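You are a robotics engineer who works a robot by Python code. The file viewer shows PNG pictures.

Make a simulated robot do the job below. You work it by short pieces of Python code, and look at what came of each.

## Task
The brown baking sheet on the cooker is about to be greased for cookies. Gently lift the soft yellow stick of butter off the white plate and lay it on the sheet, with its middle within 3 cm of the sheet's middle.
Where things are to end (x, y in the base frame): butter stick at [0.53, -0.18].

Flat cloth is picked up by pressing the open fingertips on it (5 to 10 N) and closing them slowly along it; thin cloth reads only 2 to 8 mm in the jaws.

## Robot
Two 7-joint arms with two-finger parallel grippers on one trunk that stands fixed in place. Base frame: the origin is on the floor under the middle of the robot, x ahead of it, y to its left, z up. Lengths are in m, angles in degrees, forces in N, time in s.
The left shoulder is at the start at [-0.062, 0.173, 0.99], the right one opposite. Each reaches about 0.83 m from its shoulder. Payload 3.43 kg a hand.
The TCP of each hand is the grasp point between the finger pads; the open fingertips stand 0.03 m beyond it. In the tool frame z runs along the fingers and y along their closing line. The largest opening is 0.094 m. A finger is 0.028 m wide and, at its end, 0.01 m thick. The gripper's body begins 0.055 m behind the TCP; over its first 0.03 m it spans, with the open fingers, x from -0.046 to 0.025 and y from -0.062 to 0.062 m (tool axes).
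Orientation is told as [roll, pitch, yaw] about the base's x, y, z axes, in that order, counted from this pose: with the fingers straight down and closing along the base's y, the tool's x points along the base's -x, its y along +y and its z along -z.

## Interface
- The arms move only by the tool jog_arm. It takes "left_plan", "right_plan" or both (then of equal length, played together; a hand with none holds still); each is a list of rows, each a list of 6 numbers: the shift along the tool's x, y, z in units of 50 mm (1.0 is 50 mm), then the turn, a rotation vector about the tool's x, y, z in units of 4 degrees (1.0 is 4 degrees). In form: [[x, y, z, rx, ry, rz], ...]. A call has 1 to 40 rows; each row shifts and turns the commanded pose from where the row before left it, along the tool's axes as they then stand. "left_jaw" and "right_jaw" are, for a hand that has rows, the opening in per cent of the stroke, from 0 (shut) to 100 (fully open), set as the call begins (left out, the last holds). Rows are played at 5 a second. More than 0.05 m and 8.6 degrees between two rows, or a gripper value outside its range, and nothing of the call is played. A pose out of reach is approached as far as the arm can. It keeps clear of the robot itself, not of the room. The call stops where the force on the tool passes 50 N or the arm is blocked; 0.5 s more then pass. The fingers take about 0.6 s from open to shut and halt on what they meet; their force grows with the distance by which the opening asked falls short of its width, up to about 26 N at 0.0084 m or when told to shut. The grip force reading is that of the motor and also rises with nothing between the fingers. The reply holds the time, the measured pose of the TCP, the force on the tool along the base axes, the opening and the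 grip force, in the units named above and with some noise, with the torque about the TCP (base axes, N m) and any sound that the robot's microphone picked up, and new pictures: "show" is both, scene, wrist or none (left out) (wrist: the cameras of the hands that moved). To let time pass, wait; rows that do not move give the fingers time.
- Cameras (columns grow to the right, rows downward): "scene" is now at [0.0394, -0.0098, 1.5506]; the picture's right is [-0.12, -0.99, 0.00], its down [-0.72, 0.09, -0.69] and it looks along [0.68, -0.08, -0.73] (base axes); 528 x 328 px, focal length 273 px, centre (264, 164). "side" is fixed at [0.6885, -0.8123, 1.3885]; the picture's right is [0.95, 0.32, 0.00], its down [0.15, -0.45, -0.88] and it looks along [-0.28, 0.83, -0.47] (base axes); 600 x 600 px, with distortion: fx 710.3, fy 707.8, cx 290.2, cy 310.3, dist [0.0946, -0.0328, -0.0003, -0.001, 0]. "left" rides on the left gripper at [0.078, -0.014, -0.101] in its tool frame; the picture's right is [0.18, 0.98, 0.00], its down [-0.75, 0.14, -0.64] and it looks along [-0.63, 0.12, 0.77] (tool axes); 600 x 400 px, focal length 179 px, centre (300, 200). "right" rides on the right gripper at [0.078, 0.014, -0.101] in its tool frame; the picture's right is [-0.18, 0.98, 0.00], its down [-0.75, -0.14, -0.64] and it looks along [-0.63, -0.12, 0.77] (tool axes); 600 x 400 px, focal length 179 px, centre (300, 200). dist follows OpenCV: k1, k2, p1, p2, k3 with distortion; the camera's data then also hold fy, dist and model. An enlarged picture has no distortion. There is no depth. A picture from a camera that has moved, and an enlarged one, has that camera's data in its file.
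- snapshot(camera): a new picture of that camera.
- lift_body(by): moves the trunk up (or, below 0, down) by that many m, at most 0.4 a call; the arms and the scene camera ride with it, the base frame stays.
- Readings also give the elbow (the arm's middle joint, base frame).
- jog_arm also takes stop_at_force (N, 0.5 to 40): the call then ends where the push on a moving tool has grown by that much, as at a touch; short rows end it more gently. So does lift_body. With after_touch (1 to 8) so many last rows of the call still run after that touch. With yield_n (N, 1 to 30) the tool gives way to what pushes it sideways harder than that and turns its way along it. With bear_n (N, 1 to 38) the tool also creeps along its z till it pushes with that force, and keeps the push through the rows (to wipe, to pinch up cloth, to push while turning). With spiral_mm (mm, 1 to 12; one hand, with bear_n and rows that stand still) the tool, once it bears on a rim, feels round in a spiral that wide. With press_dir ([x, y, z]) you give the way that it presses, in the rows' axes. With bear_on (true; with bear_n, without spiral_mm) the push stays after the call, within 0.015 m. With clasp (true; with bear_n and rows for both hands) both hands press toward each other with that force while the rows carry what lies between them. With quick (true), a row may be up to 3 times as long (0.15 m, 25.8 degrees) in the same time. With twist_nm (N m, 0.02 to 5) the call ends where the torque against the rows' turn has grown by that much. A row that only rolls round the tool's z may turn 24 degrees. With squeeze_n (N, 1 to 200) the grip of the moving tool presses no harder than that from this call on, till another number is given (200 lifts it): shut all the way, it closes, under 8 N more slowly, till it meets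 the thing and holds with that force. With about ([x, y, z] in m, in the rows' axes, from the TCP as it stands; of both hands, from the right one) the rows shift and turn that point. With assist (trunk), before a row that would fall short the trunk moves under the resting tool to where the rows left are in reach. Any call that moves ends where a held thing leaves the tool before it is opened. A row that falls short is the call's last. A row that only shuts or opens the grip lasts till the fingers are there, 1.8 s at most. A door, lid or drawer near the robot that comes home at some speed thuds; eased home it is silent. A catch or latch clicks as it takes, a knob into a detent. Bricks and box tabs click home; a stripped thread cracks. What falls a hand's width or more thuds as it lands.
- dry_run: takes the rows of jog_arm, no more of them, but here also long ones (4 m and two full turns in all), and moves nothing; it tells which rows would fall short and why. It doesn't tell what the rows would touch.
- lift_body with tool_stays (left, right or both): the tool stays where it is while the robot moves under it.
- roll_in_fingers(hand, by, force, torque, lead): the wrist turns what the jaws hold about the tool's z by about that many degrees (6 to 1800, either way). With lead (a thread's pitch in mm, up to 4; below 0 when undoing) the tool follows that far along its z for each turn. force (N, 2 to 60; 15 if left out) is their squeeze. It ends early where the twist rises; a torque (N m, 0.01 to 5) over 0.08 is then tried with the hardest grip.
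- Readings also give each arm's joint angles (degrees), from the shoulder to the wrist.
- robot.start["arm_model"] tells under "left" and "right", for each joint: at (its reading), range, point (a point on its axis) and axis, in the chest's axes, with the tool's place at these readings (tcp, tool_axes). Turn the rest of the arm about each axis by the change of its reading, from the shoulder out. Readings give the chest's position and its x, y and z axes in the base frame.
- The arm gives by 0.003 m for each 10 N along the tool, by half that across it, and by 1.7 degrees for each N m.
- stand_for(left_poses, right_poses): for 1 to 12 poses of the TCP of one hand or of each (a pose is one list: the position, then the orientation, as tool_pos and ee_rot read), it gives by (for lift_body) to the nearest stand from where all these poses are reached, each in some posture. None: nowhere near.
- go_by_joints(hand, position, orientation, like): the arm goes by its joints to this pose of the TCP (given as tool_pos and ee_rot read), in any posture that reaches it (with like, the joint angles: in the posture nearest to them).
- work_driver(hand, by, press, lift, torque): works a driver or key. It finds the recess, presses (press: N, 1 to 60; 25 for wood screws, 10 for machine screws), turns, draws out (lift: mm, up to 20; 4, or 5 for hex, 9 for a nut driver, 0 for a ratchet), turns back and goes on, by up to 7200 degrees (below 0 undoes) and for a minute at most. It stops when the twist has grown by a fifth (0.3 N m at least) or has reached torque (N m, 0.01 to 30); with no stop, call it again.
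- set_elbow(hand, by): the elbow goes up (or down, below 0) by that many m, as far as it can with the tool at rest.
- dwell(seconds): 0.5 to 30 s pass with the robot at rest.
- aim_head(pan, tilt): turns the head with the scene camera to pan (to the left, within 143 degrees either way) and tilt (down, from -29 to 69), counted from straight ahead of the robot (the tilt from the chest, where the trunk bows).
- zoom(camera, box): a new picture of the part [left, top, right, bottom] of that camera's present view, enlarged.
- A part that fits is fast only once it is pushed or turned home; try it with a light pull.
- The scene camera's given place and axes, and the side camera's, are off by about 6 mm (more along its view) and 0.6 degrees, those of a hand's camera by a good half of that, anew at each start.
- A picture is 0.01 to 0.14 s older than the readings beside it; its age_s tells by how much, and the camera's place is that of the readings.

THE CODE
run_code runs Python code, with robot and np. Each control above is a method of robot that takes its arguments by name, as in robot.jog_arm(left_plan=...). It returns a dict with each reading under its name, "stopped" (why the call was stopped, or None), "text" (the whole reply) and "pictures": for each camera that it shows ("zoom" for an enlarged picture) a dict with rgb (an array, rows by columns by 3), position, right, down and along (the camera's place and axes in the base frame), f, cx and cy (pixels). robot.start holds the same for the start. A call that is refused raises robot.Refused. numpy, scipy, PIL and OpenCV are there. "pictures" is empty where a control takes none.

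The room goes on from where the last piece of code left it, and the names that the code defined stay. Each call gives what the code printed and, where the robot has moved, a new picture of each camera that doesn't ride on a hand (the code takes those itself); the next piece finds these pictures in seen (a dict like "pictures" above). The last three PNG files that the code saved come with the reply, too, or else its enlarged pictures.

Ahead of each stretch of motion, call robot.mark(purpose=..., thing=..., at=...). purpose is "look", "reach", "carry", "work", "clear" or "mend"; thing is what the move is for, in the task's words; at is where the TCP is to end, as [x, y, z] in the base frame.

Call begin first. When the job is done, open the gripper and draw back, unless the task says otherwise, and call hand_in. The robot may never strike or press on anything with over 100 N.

Request:
begin()

```text
The code runs in /workdir/runs/start0.
time: 0.0
left_tool_pos: [0.2746, 0.1122, 1.2172]
left_ee_rot: [0.0, 0.0, 0.0]
left_ft_force: [-0.3, 0.1, 0.8]
left_ft_torque: [0.01, 0.02, -0.04]
left_width: 0.094
left_grasp_force: 0.0
left_joint angles: [-35.7, 5.8, 4.3, 69.2, -22.8, 109.7, 31.6]
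left_elbow: [0.0366, 0.2422, 1.2903]
right_tool_pos: [0.3283, -0.1559, 1.1886]
right_ee_rot: [-0.1, 0.0, 0.0]
right_ft_force: [0.7, -0.6, 0.1]
right_ft_torque: [-0.03, 0.0, 0.0]
right_width: 0.0941
right_grasp_force: 0.1
right_joint angles: [-23.5, 9.8, 5.7, 64.9, -23.7, 105.9, 21.2]
right_elbow: [0.0649, -0.2466, 1.2793]
trunk travel left (down, up): [-0.268, 0.068]
chest position: [-0.0918, 0.0006, 0.9946]
chest axes: [[0.9883, -0.0002, -0.1524], [0.0002, 1.0, 0.0], [0.1524, 0.0, 0.9883]]
head pan, tilt: [-6.7, 46.7]
at 0 s; pictures: scene, side
```

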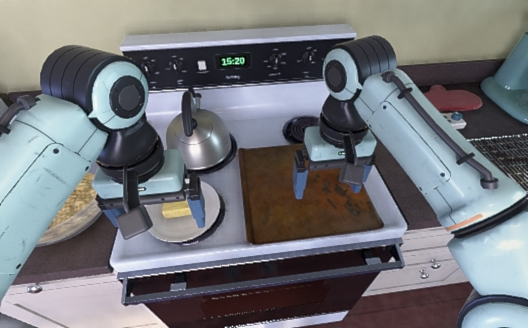

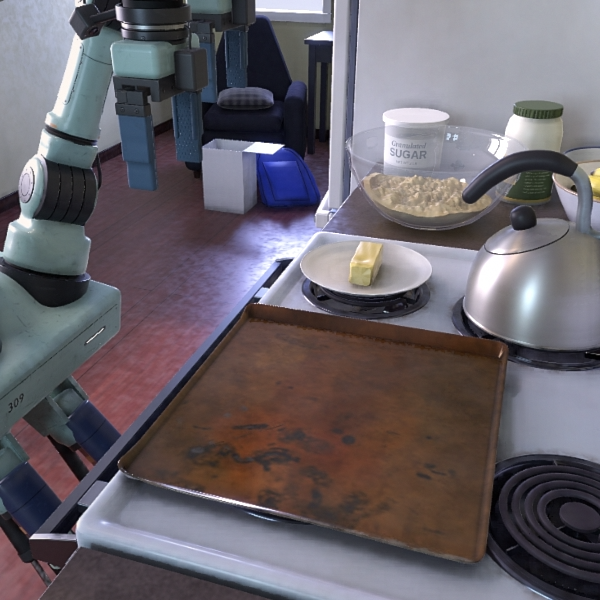

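```python
from PIL import Image
print(robot.start.keys())
print(robot.start['arm_model'])
for k,v in robot.start['pictures'].items(): print(k,{a:b for a,b in v.items() if a!='rgb'})
z1=robot.zoom(camera='side',box=[290,205,440,355])
z2=robot.zoom(camera='scene',box=[135,165,235,255])
for z in (z1,z2):
    print({a:b for a,b in z['pictures']['zoom'].items() if a!='rgb'}, z['pictures']['zoom']['rgb'].shape)
l=robot.snapshot(camera='left')
print(l['text'])
Image.fromarray(z1['pictures']['zoom']['rgb']).save('a.png')
Image.fromarray(z2['pictures']['zoom']['rgb']).save('b.png')
Image.fromarray(l['pictures']['left']['rgb']).save('c.png')
```

```text
dict_keys(['stopped', 'text', 'time', 'left_tool_pos', 'left_ee_rot', 'left_ft_force', 'left_ft_torque', 'left_width', 'left_grasp_force', 'left_joint angles', 'left_elbow', 'right_tool_pos', 'right_ee_rot', 'right_ft_force', 'right_ft_torque', 'right_width', 'right_grasp_force', 'right_joint angles', 'right_elbow', 'trunk travel left (down, up)', 'chest position', 'chest axes', 'head pan, tilt', 'pictures', 'arm_model'])
{'left': {'at': [-35.7, 5.83, 4.29, 69.22, -22.78, 109.66, 31.57], 'range': [[-129.0, 129.0], [-84.0, 118.0], [-147.0, 147.0], [2.0, 147.0], [-164.0, 164.0], [-115.0, 115.0], [-172.0, 172.0]], 'point': [[0.03, 0.1192, -0.1485], [0.03, 0.1734, 0.0], [0.038, 0.201, 0.0924], [0.0836, 0.2429, 0.3123], [0.1474, 0.2134, 0.3857], [0.2975, 0.1136, 0.4777], [0.3082, 0.1136, 0.4086]], 'axis': [[0.0, 0.3429, 0.9394], [0.5836, 0.7628, -0.2785], [-0.0825, -0.2854, -0.9549], [0.6424, 0.7173, -0.2699], [-0.7416, 0.4931, -0.4549], [0.5175, 0.852, 0.0798], [-0.1525, 0.0, 0.9883]], 'slides': [False, False, False, False, False, False, False], 'tcp': [0.3288, 0.1136, 0.2751], 'tool_axes': [[-0.9883, 0.0001, -0.1525], [0.0001, 1.0, 0.0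], [0.1525, 0.0, -0.9883]]}, 'right': {'at': [-23.51, 9.8, 5.74, 64.92, -23.66, 105.91, 21.2], 'range': [[-129.0, 129.0], [-84.0, 118.0], [-147.0, 147.0], [2.0, 147.0], [-164.0, 164.0], [-115.0, 115.0], [-172.0, 172.0]], 'point': [[0.03, -0.1192, -0.1485], [0.03, -0.1734, 0.0], [0.0451, -0.2, 0.0918], [0.1108, -0.2437, 0.3062], [0.1833, -0.2271, 0.3755], [0.3541, -0.1568, 0.4581], [0.3649, -0.1568, 0.3889]], 'axis': [[0.0, 0.3429, -0.9394], [-0.399, 0.8614, 0.3144], [0.156, -0.2741, 0.949], [-0.4874, 0.8143, 0.3154], [0.8443, 0.3473, 0.4081], [-0.357, 0.9325, -0.0549], [0.153, 0.0004, -0.9882]], 'slides': [False, False, False, False, False, False, False], 'tcp': [0.3855, -0.1568, 0.2555], 'tool_axes': [[-0.9882, 0.0004, -0.153], [0.0004, 1.0, 0.0004], [0.153, 0.0004, -0.9882]]}}
scene {'position': array([ 0.0394, -0.0098,  1.5506]), 'right': array([-0.1171, -0.9931,  0.    ]), 'down': array([-0.7232,  0.0852, -0.6854]), 'along': array([ 0.6806, -0.0802, -0.7282]), 'f': 272.6, 'cx': 264.0, 'cy': 164.0, 'age_s': 0.031}
right {'position': array([ 0.2498, -0.1417,  1.289 ]), 'right': array([ 1.849e-01,  9.828e-01, -9.000e-04]), 'down': array([ 0.754 , -0.1412,  0.6415]), 'along': array([ 0.6303, -0.1192, -0.7672]), 'f': 179.2, 'cx': 300.0, 'cy': 200.0, 'age_s': 0.043}
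left {'position': array([0.1975, 0.0988, 1.3168]), 'right': array([-1.835e-01,  9.831e-01, -3.000e-04]), 'down': array([0.7529, 0.1408, 0.6429]), 'along': array([ 0.632 ,  0.1177, -0.766 ]), 'f': 179.2, 'cx': 300.0, 'cy': 200.0, 'age_s': 0.013}
side {'position': array([ 0.6885, -0.8123,  1.3885]), 'right': array([0.9467, 0.3221, 0.    ]), 'down': array([ 0.1519, -0.4464, -0.8818]), 'along': array([-0.284 ,  0.8349, -0.4715]), 'f': 710.3, 'cx': 290.2, 'cy': 310.3, 'fy': 707.8, 'dist': array([ 0.0946, -0.0328, -0.0003, -0.001 ,  0.    ]), 'model': 'radial', 'age_s': 0.095}
{'position': array([ 0.6885, -0.8123,  1.3885]), 'right': array([0.9467, 0.3221, 0.    ]), 'down': array([ 0.1519, -0.4464, -0.8818]), 'along': array([-0.284 ,  0.8349, -0.4715]), 'f': 2836.7, 'cx': 2.2, 'cy': 420.9, 'age_s': 0.095} (600, 600, 3)
{'position': array([ 0.0394, -0.0098,  1.5506]), 'right': array([-0.1171, -0.9931,  0.    ]), 'down': array([-0.7232,  0.0852, -0.6854]), 'along': array([ 0.6806, -0.0802, -0.7282]), 'f': 993.5, 'cx': 551.9, 'cy': -3.6, 'age_s': 0.031} (328, 528, 3)
taken
at 0 s; pictures: a.png, b.png, c.png
```

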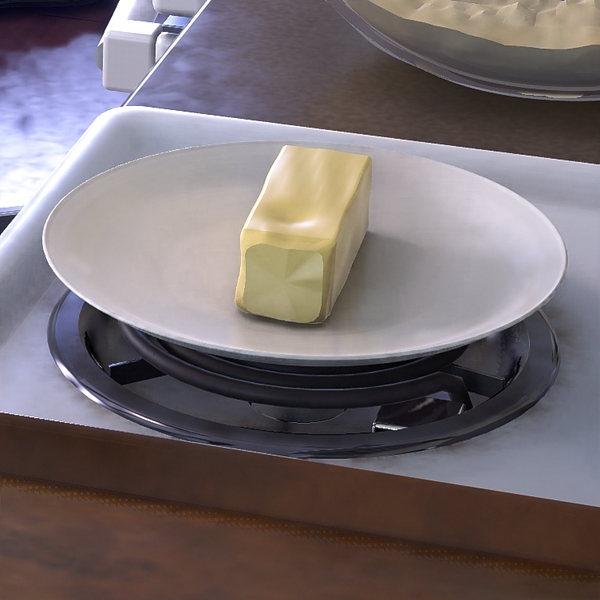

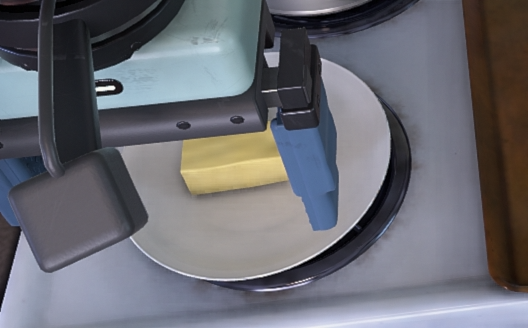

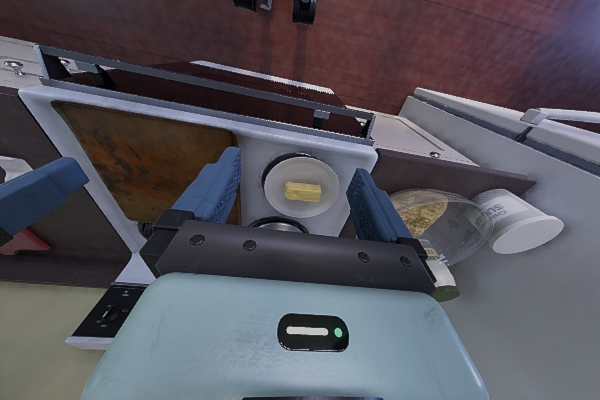

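```python
zs=robot.zoom(camera='side',box=[315,215,415,315])['pictures']['zoom']
zl=robot.zoom(camera='left',box=[255,155,351,219])['pictures']['zoom']
zc=robot.zoom(camera='scene',box=[138,180,226,235])['pictures']['zoom']
for n,z in (('a',zs),('b',zl),('c',zc)):
    print({a:b for a,b in z.items() if a!='rgb'}, z['rgb'].shape)
    im=Image.fromarray(z['rgb']); im.resize((im.width*2,im.height*2),Image.LANCZOS).save(n+'.png')
```

```text
{'position': array([ 0.6885, -0.8123,  1.3885]), 'right': array([0.9467, 0.3221, 0.    ]), 'down': array([ 0.1519, -0.4464, -0.8818]), 'along': array([-0.284 ,  0.8349, -0.4715]), 'f': 4253.9, 'cx': -147.1, 'cy': 571.6, 'age_s': 0.095} (600, 600, 3)
{'position': array([0.1975, 0.0988, 1.3168]), 'right': array([-1.835e-01,  9.831e-01, -3.000e-04]), 'down': array([0.7529, 0.1408, 0.6429]), 'along': array([ 0.632 ,  0.1177, -0.766 ]), 'f': 1120.2, 'cx': 281.2, 'cy': 281.2, 'age_s': 0.013} (400, 600, 3)
{'position': array([ 0.0394, -0.0098,  1.5506]), 'right': array([-0.1171, -0.9931,  0.    ]), 'down': array([-0.7232,  0.0852, -0.6854]), 'along': array([ 0.6806, -0.0802, -0.7282]), 'f': 1625.8, 'cx': 753.0, 'cy': -95.4, 'age_s': 0.031} (328, 528, 3)
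at 0 s; pictures: a.png, b.png, c.png
```

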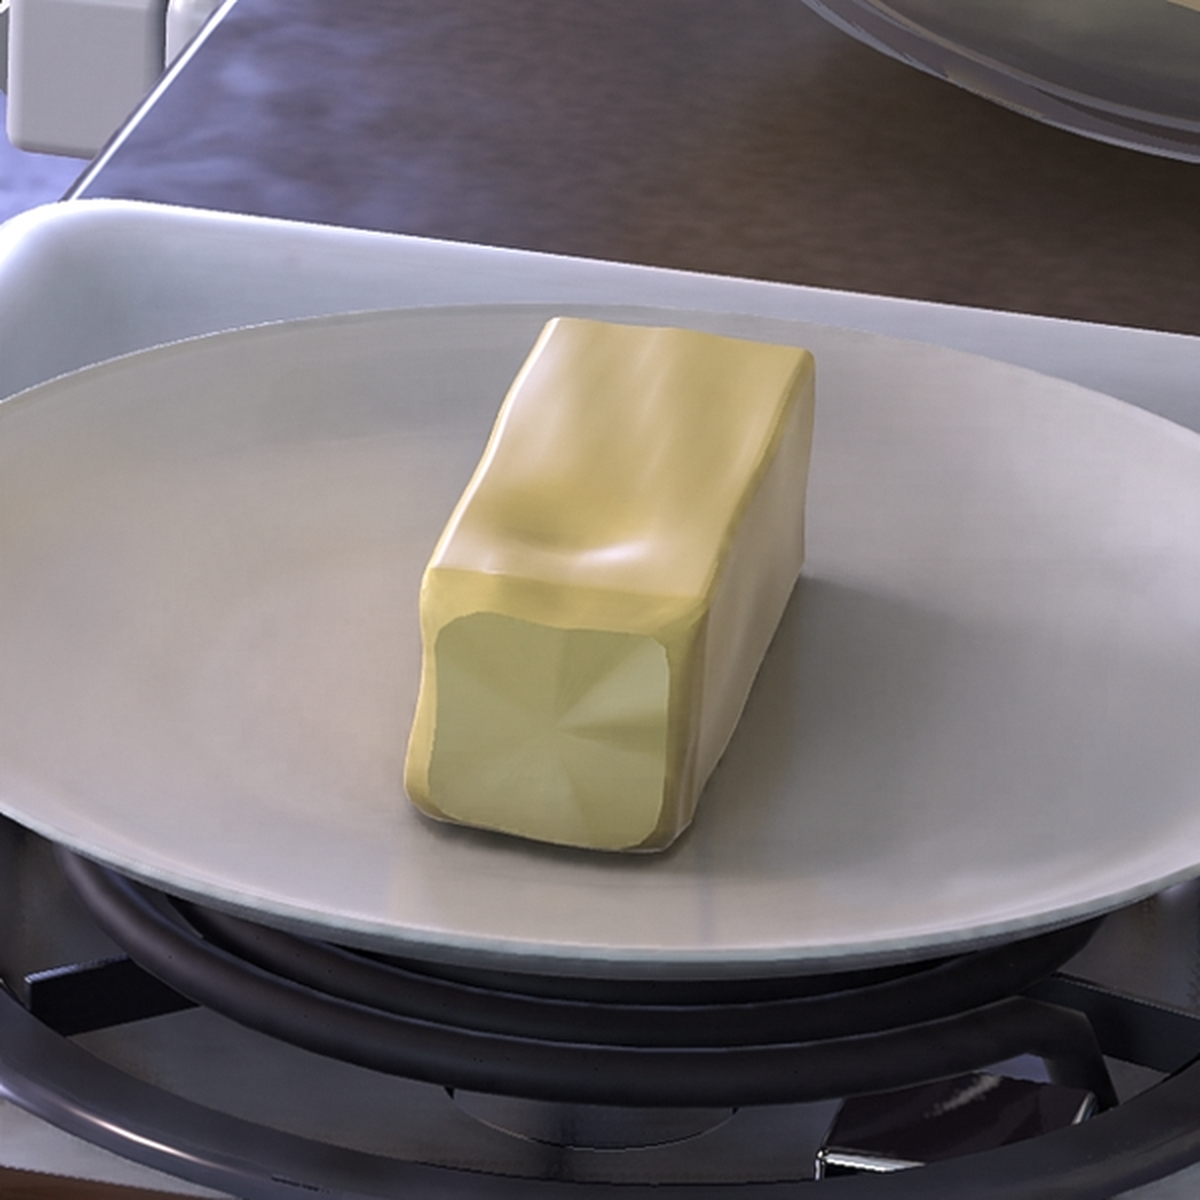

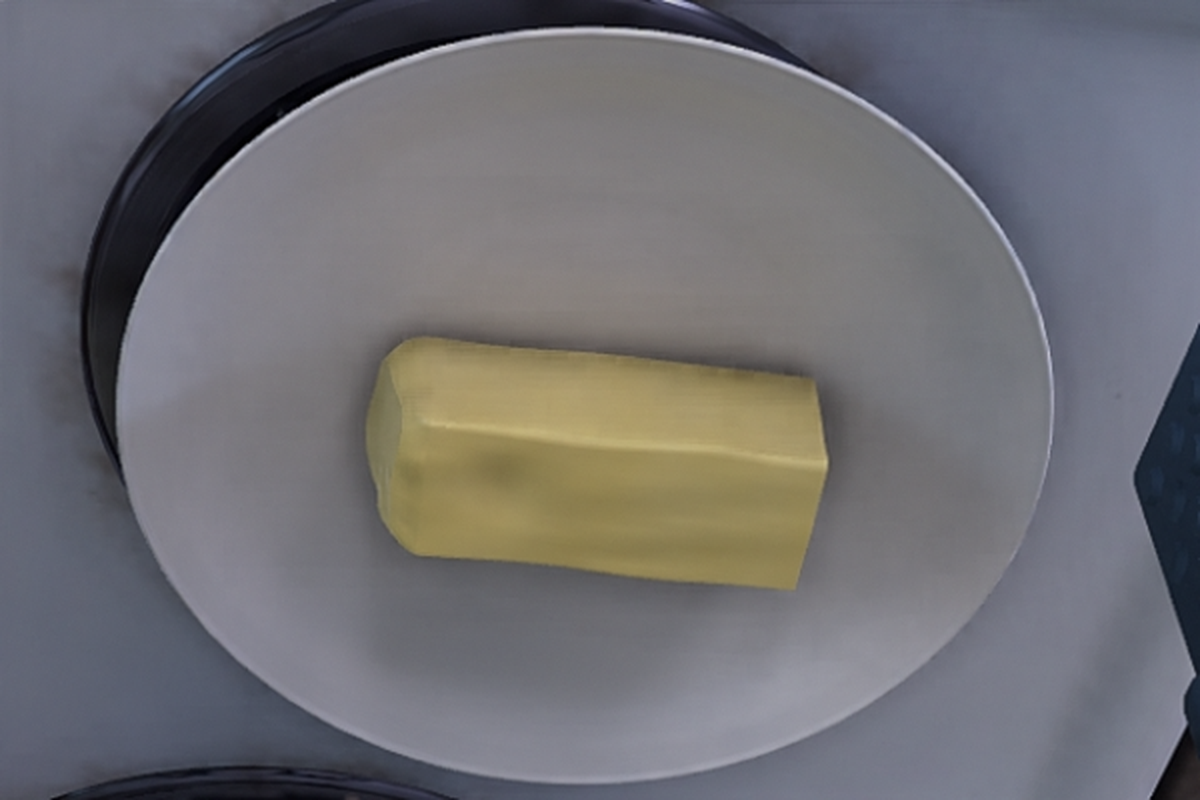

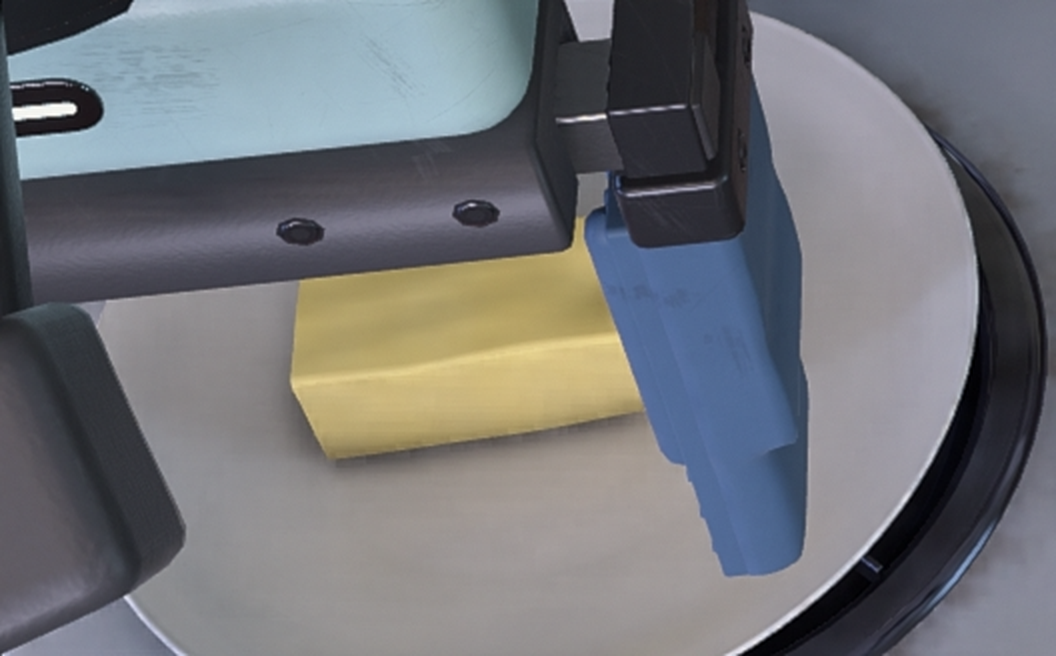

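```python
import cv2
np.set_printoptions(precision=4,suppress=True)
def ray(c,u,v,s=1):
    u=u/s;v=v/s
    if 'dist' in c:
        K=np.array([[c['f'],0,c['cx']],[0,c['fy'],c['cy']],[0,0,1]])
        x,y=cv2.undistortPoints(np.array([[[u,v]]],float),K,np.array(c['dist']))[0,0]
    else:
        x=(u-c['cx'])/c['f'];y=(v-c['cy'])/c['f']
    d=c['along']+x*c['right']+y*c['down']
    return np.array(c['position']),d/np.linalg.norm(d)
def tri(*rs):
    A=sum(np.eye(3)-np.outer(d,d) for p,d in rs); b=sum((np.eye(3)-np.outer(d,d))@p for p,d in rs)
    X=np.linalg.solve(A,b)
    return X,[round(float(np.linalg.norm(np.cross(X-p,d))),4) for p,d in rs]
def onz(r,z):
    p,d=r; return p+d*(z-p[2])/d[2]
print('top far(+y), near robot',tri(ray(zs,553,319,2),ray(zl,827,463,2),ray(zc,291,383,2)))
print(tri(ray(zs,553,319,2),ray(zl,827,463,2)))
print('top +y, +x',tri(ray(zs,812,351,2),ray(zl,797,589,2)))
print('top -y, -x',tri(ray(zs,430,568,2),ray(zl,425,423,2)))
print('top -y, +x',tri(ray(zs,708,600,2),ray(zl,420,555,2)))
print('bot +y,-x',tri(ray(zl,815,379,2),ray(zc,332,460,2)))
print('bot -y,-x',tri(ray(zl,415,338,2),ray(zs,408,795,2)))
zr=robot.snapshot(camera='right')['pictures']['right']
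zs2=robot.zoom(camera='side',box=[100,180,520,600])['pictures']['zoom']
zc2=robot.zoom(camera='scene',box=[215,130,415,255])['pictures']['zoom']
for n,z in (('a',zs2),('b',zr),('c',zc2)):
    im=Image.fromarray(z['rgb']); im.resize((im.width*2,im.height*2),Image.LANCZOS).save(n+'.png')
```

```text
top far(+y), near robot (array([0.459 , 0.2036, 0.9564]), [0.0016, 0.0016, 0.0019])
(array([0.4598, 0.2024, 0.9573]), [0.0011, 0.0011])
top +y, +x (array([0.494 , 0.205 , 0.9564]), [0.0009, 0.0009])
top -y, -x (array([0.4644, 0.1209, 0.9573]), [0.0008, 0.0008])
top -y, +x (array([0.4988, 0.1247, 0.9565]), [0.0004, 0.0004])
bot +y,-x (array([0.4445, 0.1967, 0.9465]), [0.0013, 0.0013])
bot -y,-x (array([0.4641, 0.1172, 0.9282]), [0.0004, 0.0004])
at 0 s; pictures: a.png, b.png, c.png
```

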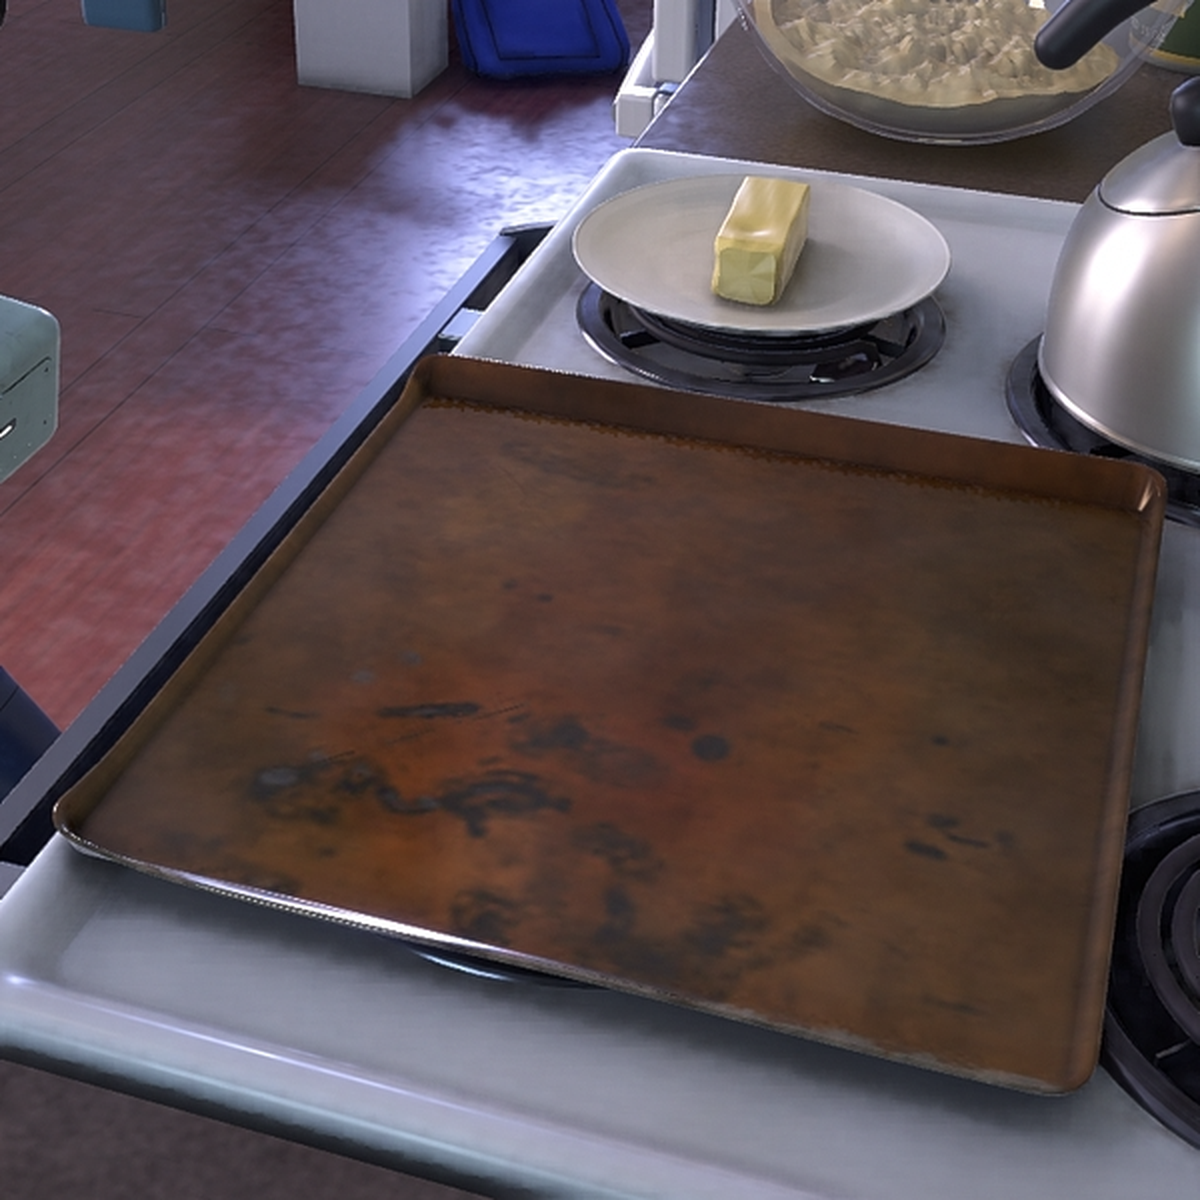

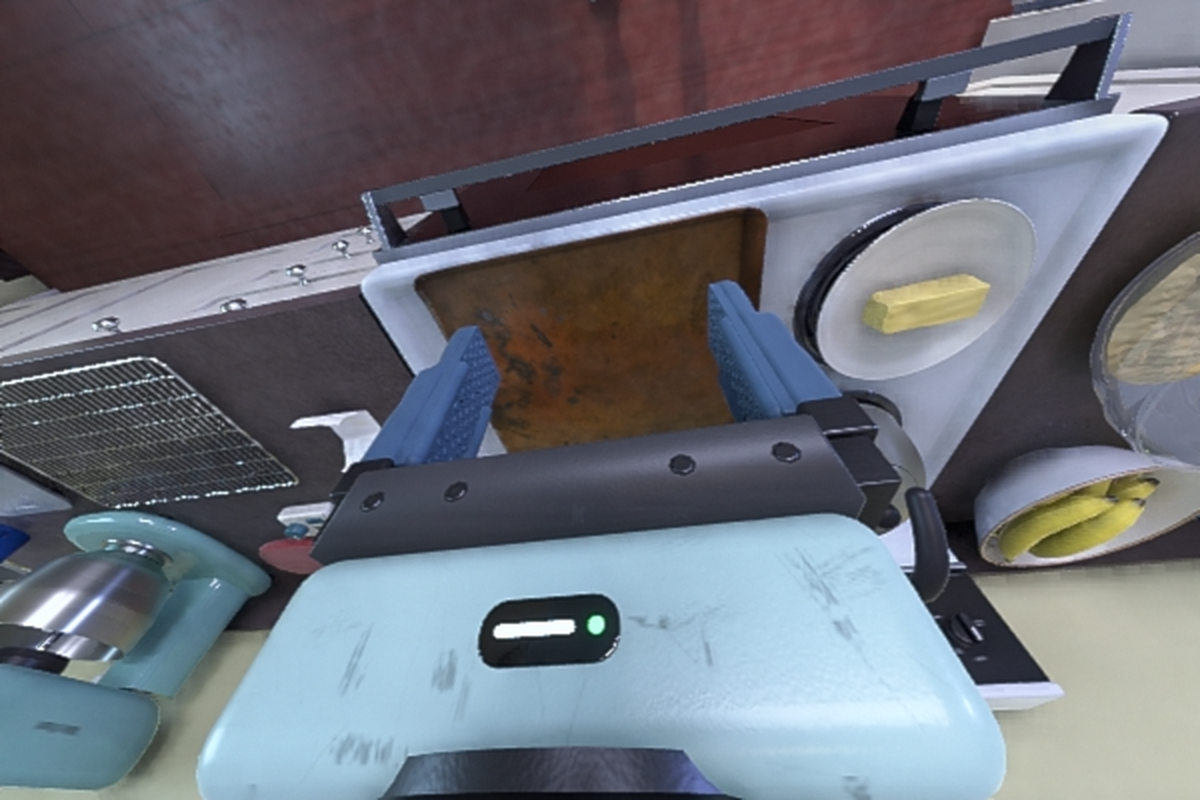

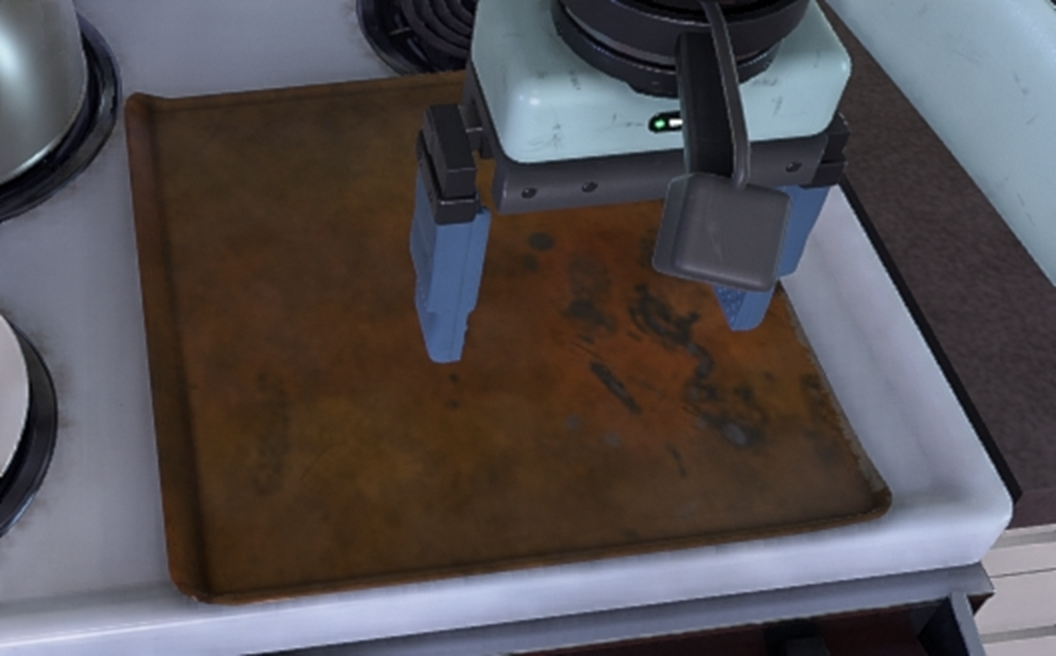

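```python
print('spot',tri(ray(zs2,709,747,2),ray(zc2,541,242,2)))
print('spot2',tri(ray(zs2,279,776,2),ray(zc2,737,434,2)))
print('spot3',tri(ray(zs2,545,598,2),ray(zc2,454,378,2)))
print('c1',tri(ray(zs2,425,357,2),ray(zc2,182,596,2),ray(zr,763,210,2)))
print('c2',tri(ray(zs2,55,822,2),ray(zc2,889,507,2),ray(zr,416,280,2)))
print('c3',tri(ray(zs2,1160,472,2),ray(zc2,128,97,2)))
for p in [(425,357),(55,822),(1160,472),(1082,1088)]: print(onz(ray(zs2,*p,2),0.938))
# plate rim
for z in (0.935,0.94,0.945,0.95):
    out=[]
    for c,pts,s in ((zs2,[(573,245),(950,256),(790,333),(730,174),(640,304),(900,312),(620,194),(900,205)],2),(zl,[(117,420),(1054,390),(590,27),(600,783),(300,106),(900,129)],2)):
        P=np.array([onz(ray(c,*p,s),z)[:2] for p in pts])
        sol=np.linalg.lstsq(np.c_[2*P,np.ones(len(P))],(P**2).sum(1),rcond=None)[0]
        out.append((sol[:2],np.sqrt(sol[2]+sol[:2]@sol[:2])))
    print(z,out)
print('butter bottom', [onz(ray(zs,*p,2),0.925) for p in [(430,820),(665,852),(803,572)]], onz(ray(zl,815,379,2),0.925))
sd=robot.start['pictures']['side'];sc=robot.start['pictures']['scene']
print('kettle knob',tri(ray(sd,523,216),ray(sc,193,123)))
print('kettle handle tip',tri(ray(sd,468,197),ray(sc,188,135)))
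for yaw in (-87,93):
    print(yaw,robot.stand_for(left_poses=[[0.479,0.16,0.96,0,0,yaw],[0.53,-0.18,0.96,0,0,yaw]])['text'])
    print(yaw,robot.stand_for(right_poses=[[0.479,0.16,0.96,0,0,yaw],[0.53,-0.18,0.96,0,0,yaw]])['text'])
```

```text
spot (array([ 0.5565, -0.235 ,  0.9217]), [0.0013, 0.0013])
spot2 (array([ 0.4168, -0.3021,  0.923 ]), [0.0007, 0.0007])
spot3 (array([ 0.4694, -0.1648,  0.9215]), [0.0006, 0.0006])
c1 (array([ 0.3539, -0.0108,  0.934 ]), [0.002, 0.0015, 0.0035])
c2 (array([ 0.3584, -0.3554,  0.9299]), [0.0008, 0.0051, 0.0052])
c3 (array([ 0.6962, -0.0036,  0.9327]), [0.0, 0.0])
[ 0.3579 -0.0156  0.938 ]
[ 0.365  -0.3645  0.938 ]
[ 0.6961 -0.013   0.938 ]
[ 0.6991 -0.3705  0.938 ]
0.935 [(array([0.4781, 0.1661]), np.float64(0.10011887835603572)), (array([0.4825, 0.1566]), np.float64(0.09948762653067525))]
0.94 [(array([0.4804, 0.1554]), np.float64(0.0990150318471462)), (array([0.4788, 0.1558]), np.float64(0.09818475033200079))]
0.945 [(array([0.4827, 0.1446]), np.float64(0.09791118533826042)), (array([0.475, 0.155]), np.float64(0.09688187413332768))]
0.95 [(array([0.485 , 0.1338]), np.float64(0.09680733882937362)), (array([0.4713, 0.1543]), np.float64(0.09557899793465581))]
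butter bottom [array([0.4671, 0.1182, 0.925 ]), array([0.4969, 0.1188, 0.925 ]), array([0.495 , 0.2067, 0.925 ])] [0.4606 0.2027 0.925 ]
kettle knob (array([0.6909, 0.122 , 1.0551]), [0.001, 0.001])
kettle handle tip (array([0.6185, 0.1278, 1.0716]), [0.001, 0.001])
-87 by: None
-87 by: None
93 by: None
93 by: None
at 0 s; pictures: scene, side
```

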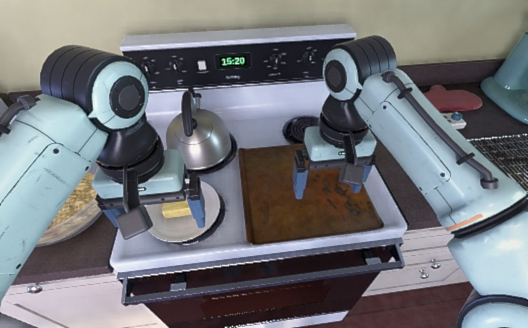

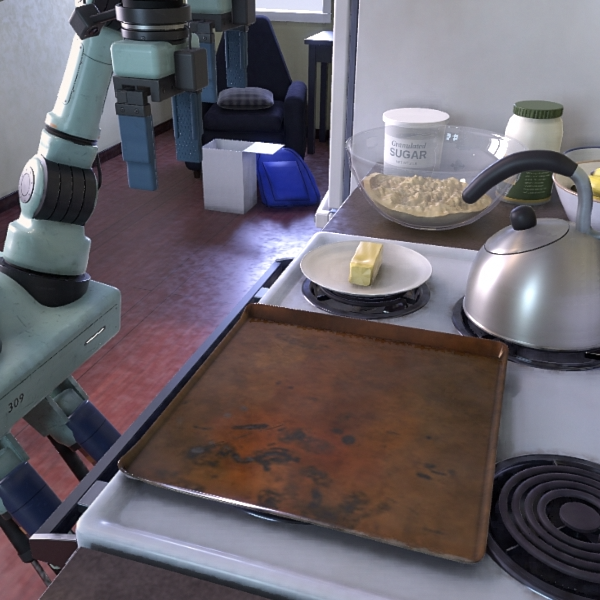

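```python
from scipy.spatial.transform import Rotation as Ro, Slerp
R0=np.diag([-1.,1,-1])
def rpy2R(r): return Ro.from_euler('xyz',r,degrees=True).as_matrix()@R0
def R2rpy(R): return Ro.from_matrix(R@R0).as_euler('xyz',degrees=True)
def Rtool(head,t,up=True):
    h=np.array([np.cos(np.radians(head)),np.sin(np.radians(head)),0]);t=np.radians(t)
    z=h*np.sin(t)+np.array([0,0,-np.cos(t)]); x=h*np.cos(t)+np.array([0,0,np.sin(t)])
    if not up:x=-x
    return np.c_[x,np.cross(z,x),z]
def rows(poses):
    out=[]
    for (p,R),(q,S) in zip(poses[:-1],poses[1:]):
        out.append([float(v) for v in np.r_[R.T@(q-p)/0.05,np.degrees(Ro.from_matrix(R.T@S).as_rotvec())/4]])
    return out
def ease(s): return s*s*(3-2*s)
def bez(P,s):
    P=[np.array(p,float) for p in P]
    while len(P)>1: P=[a+(b-a)*s for a,b in zip(P[:-1],P[1:])]
    return P[0]
def path(P,Ra,Rb,n,r0=0,r1=1):
    sl=Slerp([0,1],Ro.from_matrix([Ra,Rb]))
    return [(bez(P,ease(s)),sl(ease(np.clip((s-r0)/(r1-r0),0,1))).as_matrix()) for s in np.linspace(0,1,n+1)]
p0=np.array(robot.start['right_tool_pos']);Rs=rpy2R(robot.start['right_ee_rot'])
for up in (True,False):
  for t in (30,35,40):
    Rg=Rtool(93.3,t,up);Rp=Rtool(73,t,up)
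    pg=np.array([0.480,0.149,0.961]);pre=pg+np.array([0.002,-0.03,0.06]);pp=np.array([0.527,-0.192,0.958])
    ps=[(p0,Rs),(pre,Rg),(pg,Rg),(pg+[0,-0.01,0.05],Rg),(pp+[0,0,0.05],Rp),(pp,Rp)]
    print(up,t,R2rpy(Rg),robot.dry_run(right_plan=rows(ps))['text'])
```

```text
True 30 [  0.   30.  -86.7] every row is in reach
True 35 [  0.   35.  -86.7] every row is in reach
True 40 [ -0.   40.  -86.7] every row is in reach
False 30 [ -0.  -30.   93.3] every row is in reach
False 35 [ -0.  -35.   93.3] every row is in reach
False 40 [  0.  -40.   93.3] every row is in reach
at 0 s; pictures: scene, side
```

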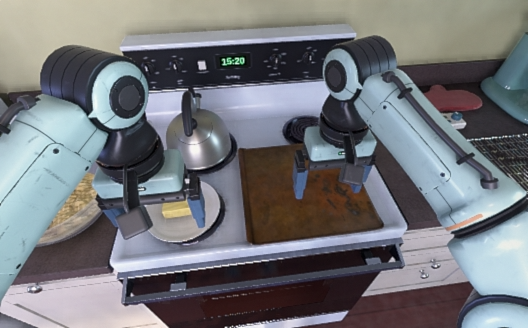

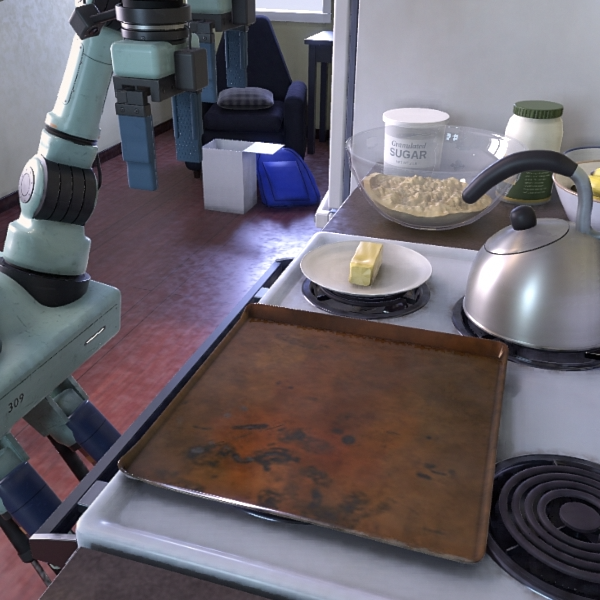

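```python
T=33
Rg=Rtool(93.3,T)
pg=np.array([0.480,0.149,0.961]);pre=pg-Rg[:,2]*0.06
ap=path([p0,[0.45,-0.10,1.12],pre-Rg[:,2]*0.05+[0,-0.025,-0.005],pre],Rs,Rg,18)
rw=rows(ap)
print(np.linalg.norm(np.array(rw)[:,:3],axis=1).max(),np.linalg.norm(np.array(rw)[:,3:],axis=1).max()*4)
print(robot.dry_run(right_plan=rw)['text'])
def boxd(p,lo,hi): return np.linalg.norm(np.maximum(0,np.maximum(np.array(lo)-p,p-np.array(hi))))
for p,R in ap:
    cam=p+R@[0.078,0.014,-0.101];w=p-R[:,2]*0.205
    print(p,'cam-left',round(boxd(cam,[0.18,0.035,1.185],[0.33,0.19,1.48]),3),'wrist-left',round(boxd(w,[0.18,0.035,1.185],[0.33,0.19,1.48]),3),'reach',round(np.linalg.norm(w-[-0.062,-0.173,0.99]),3))
```

```text
0.678432794230049 7.603336168475667
right hand would fall short: row 12 (row 12: the arm is stretched; short by 0.018 m and 5.0 degrees; another posture of the arm reaches the last pose; with assist the robot looks for a place from which the rows are in reach)
[ 0.3283 -0.1559  1.1886] cam-left 0.177 wrist-left 0.191 reach 0.562
[ 0.3315 -0.1544  1.1868] cam-left 0.175 wrist-left 0.19 reach 0.563
[ 0.3405 -0.1498  1.1815] cam-left 0.168 wrist-left 0.188 reach 0.568
[ 0.3539 -0.1418  1.1733] cam-left 0.158 wrist-left 0.186 reach 0.574
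[ 0.3703 -0.13    1.1626] cam-left 0.143 wrist-left 0.184 reach 0.583
[ 0.3881 -0.1142  1.1497] cam-left 0.124 wrist-left 0.183 reach 0.592
[ 0.4061 -0.0944  1.1353] cam-left 0.103 wrist-left 0.183 reach 0.601
[ 0.4231 -0.0712  1.1198] cam-left 0.087 wrist-left 0.184 reach 0.61
[ 0.4384 -0.0454  1.1039] cam-left 0.083 wrist-left 0.184 reach 0.617
[ 0.4513 -0.0184  1.0881] cam-left 0.091 wrist-left 0.184 reach 0.623
[0.4617 0.0086 1.0729] cam-left 0.107 wrist-left 0.184 reach 0.626
[0.4696 0.0342 1.0589] cam-left 0.123 wrist-left 0.182 reach 0.627
[0.4751 0.057  1.0464] cam-left 0.137 wrist-left 0.18 reach 0.627
[0.4787 0.0764 1.0357] cam-left 0.148 wrist-left 0.176 reach 0.624
[0.4807 0.0917 1.0269] cam-left 0.157 wrist-left 0.172 reach 0.621
[0.4816 0.103  1.0201] cam-left 0.164 wrist-left 0.168 reach 0.617
[0.4819 0.1106 1.0152] cam-left 0.168 wrist-left 0.164 reach 0.613
[0.4819 0.115  1.0123] cam-left 0.171 wrist-left 0.162 reach 0.611
[0.4819 0.1164 1.0113] cam-left 0.172 wrist-left 0.161 reach 0.61
at 0 s; pictures: scene, side
```

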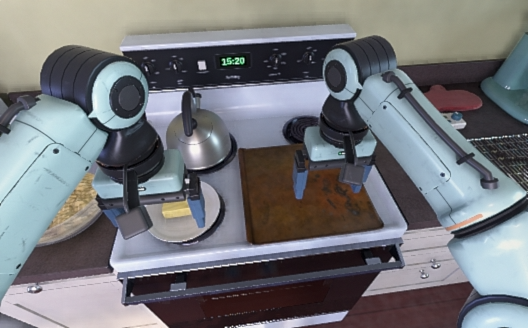

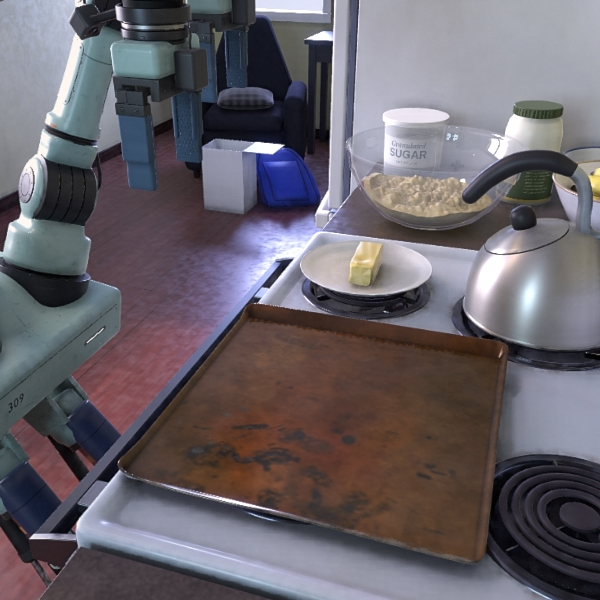

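```python
m=robot.start['arm_model']['right'];P=np.array(m['point']);A=np.array(m['axis'])
for q4 in (2,10,20,30,40,50):
    w=P[3]+Ro.from_rotvec(A[3]*np.radians(q4-m['at'][3])).apply(P[5]-P[3]);print(q4,np.linalg.norm(w-P[1]))
def path(P,Ra,Rb,n,r0=0,r1=1):
    za,zb=Ra[:,2],Rb[:,2];c=np.cross(za,zb);s_=np.linalg.norm(c)
    sw=c/s_*np.arctan2(s_,za@zb) if s_>1e-9 else np.zeros(3)
    tw=Ro.from_matrix((Ro.from_rotvec(sw).as_matrix()@Ra).T@Rb).as_rotvec()
    out=[]
    for s in np.linspace(0,1,n+1):
        e=ease(np.clip((s-r0)/(r1-r0),0,1))
        out.append((bez(P,ease(s)),Ro.from_rotvec(sw*e).as_matrix()@Ra@Ro.from_rotvec(tw*e).as_matrix()))
    return out
T=40
Rg=Rtool(93.3,T)
pg=np.array([0.480,0.147,0.960]);pre=pg-Rg[:,2]*0.06
ap=path([p0,[0.43,-0.10,1.11],pre-Rg[:,2]*0.05+[0,-0.02,-0.005],pre],Rs,Rg,18)
rw=rows(ap)
print(np.linalg.norm(np.array(rw)[:,:3],axis=1).max(),np.linalg.norm(np.array(rw)[:,3:],axis=1).max()*4)
print(robot.dry_run(right_plan=rw)['text'])
for p,R in ap:
    cam=p+R@[0.078,0.014,-0.101];w=p-R[:,2]*0.205
    print(p,'cam-left',round(boxd(cam,[0.18,0.035,1.185],[0.33,0.19,1.48]),3),'wrist-left',round(boxd(w,[0.18,0.035,1.185],[0.33,0.19,1.48]),3),'reach',round(np.linalg.norm(w-[-0.062,-0.173,0.99]),3))
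```

```text
2 0.6211806565423084
10 0.6238656790347898
20 0.6229538537699808
30 0.6173078932787995
40 0.606970980390122
50 0.5920221969647198
0.6756978774896727 7.9265212421817095
every row is in reach
[ 0.3283 -0.1559  1.1886] cam-left 0.177 wrist-left 0.191 reach 0.562
[ 0.331  -0.1544  1.1865] cam-left 0.175 wrist-left 0.19 reach 0.562
[ 0.3386 -0.1498  1.1805] cam-left 0.169 wrist-left 0.19 reach 0.563
[ 0.3501 -0.1419  1.1713] cam-left 0.159 wrist-left 0.188 reach 0.565
[ 0.3645 -0.1303  1.1593] cam-left 0.146 wrist-left 0.186 reach 0.568
[ 0.3807 -0.1149  1.1452] cam-left 0.128 wrist-left 0.184 reach 0.572
[ 0.3977 -0.0957  1.1296] cam-left 0.107 wrist-left 0.181 reach 0.576
[ 0.4144 -0.0733  1.1131] cam-left 0.086 wrist-left 0.178 reach 0.58
[ 0.4301 -0.0484  1.0965] cam-left 0.074 wrist-left 0.176 reach 0.584
[ 0.4441 -0.0223  1.0803] cam-left 0.076 wrist-left 0.174 reach 0.589
[0.456  0.0038 1.065 ] cam-left 0.09 wrist-left 0.172 reach 0.593
[0.4655 0.0284 1.0511] cam-left 0.109 wrist-left 0.171 reach 0.596
[0.4725 0.0505 1.0389] cam-left 0.126 wrist-left 0.171 reach 0.599
[0.4774 0.0693 1.0286] cam-left 0.141 wrist-left 0.171 reach 0.6
[0.4803 0.0842 1.0203] cam-left 0.153 wrist-left 0.171 reach 0.6
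[0.4817 0.0953 1.014 ] cam-left 0.162 wrist-left 0.171 reach 0.6
[0.4822 0.1028 1.0095] cam-left 0.169 wrist-left 0.171 reach 0.599
[0.4823 0.1071 1.0069] cam-left 0.173 wrist-left 0.171 reach 0.598
[0.4822 0.1085 1.006 ] cam-left 0.174 wrist-left 0.171 reach 0.597
at 0 s; pictures: scene, side
```

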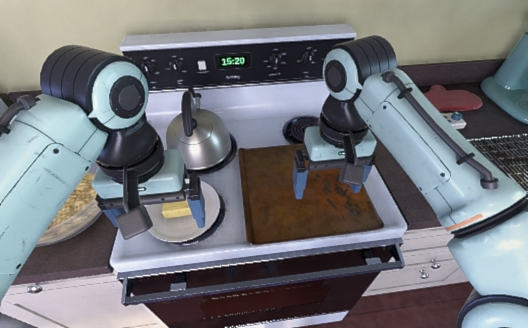

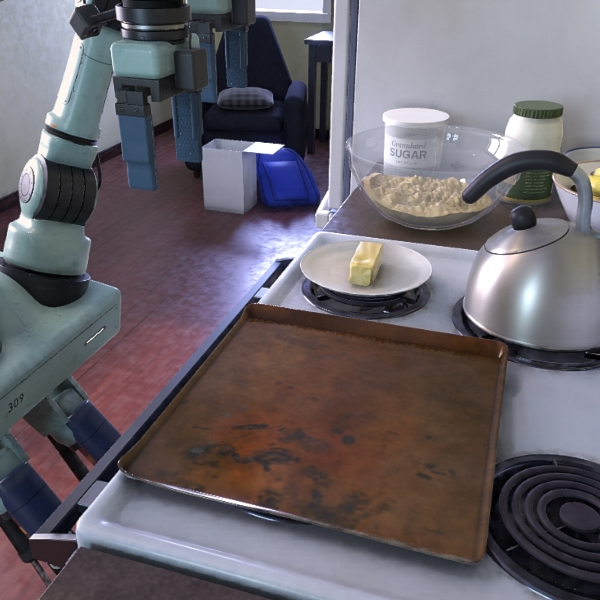

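```python
robot.mark(purpose='reach',thing='butter stick',at=[float(v) for v in pg])
r=robot.jog_arm(right_plan=rw,right_jaw=62,show='wrist')
print(r['text'])
cmd=ap[-1]
w1=r['pictures']['right']
zw=robot.zoom(camera='right',box=[195,90,405,230])['pictures']['zoom']
for n,z in (('a',w1),('b',zw)):
    im=Image.fromarray(z['rgb']); im.resize((im.width*2,im.height*2),Image.LANCZOS).save(n+'.png')
```

```text
time: 4.0
left_tool_pos: [0.2746, 0.1122, 1.2171]
left_ee_rot: [0.0, 0.0, 0.0]
left_ft_force: [-0.6, -0.1, -0.1]
left_ft_torque: [-0.02, -0.01, -0.02]
left_width: 0.094
left_grasp_force: 0.1
left_joint angles: [-35.7, 5.8, 4.3, 69.2, -22.8, 109.7, 31.6]
left_elbow: [0.0366, 0.2422, 1.2903]
right_tool_pos: [0.4824, 0.1092, 1.0051]
right_ee_rot: [0.1, 40.4, -86.6]
right_ft_force: [1.0, 0.1, 0.1]
right_ft_torque: [-0.01, 0.02, 0.0]
right_width: 0.058
right_grasp_force: 0.1
right_joint angles: [-22.5, 49.2, 3.0, 46.8, 14.9, 71.8, 103.6]
right_elbow: [0.2132, -0.1379, 1.1581]
right joints allow a turn about the tool's z of: [70.0, -300.0]
trunk travel left (down, up): [-0.268, 0.068]
chest position: [-0.0918, 0.0006, 0.9946]
chest axes: [[0.9883, 0.0, -0.1525], [0.0, 1.0, 0.0], [0.1525, 0.0, 0.9883]]
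head pan, tilt: [-6.7, 46.7]
at 4 s; pictures: scene, side, a.png, b.png
```

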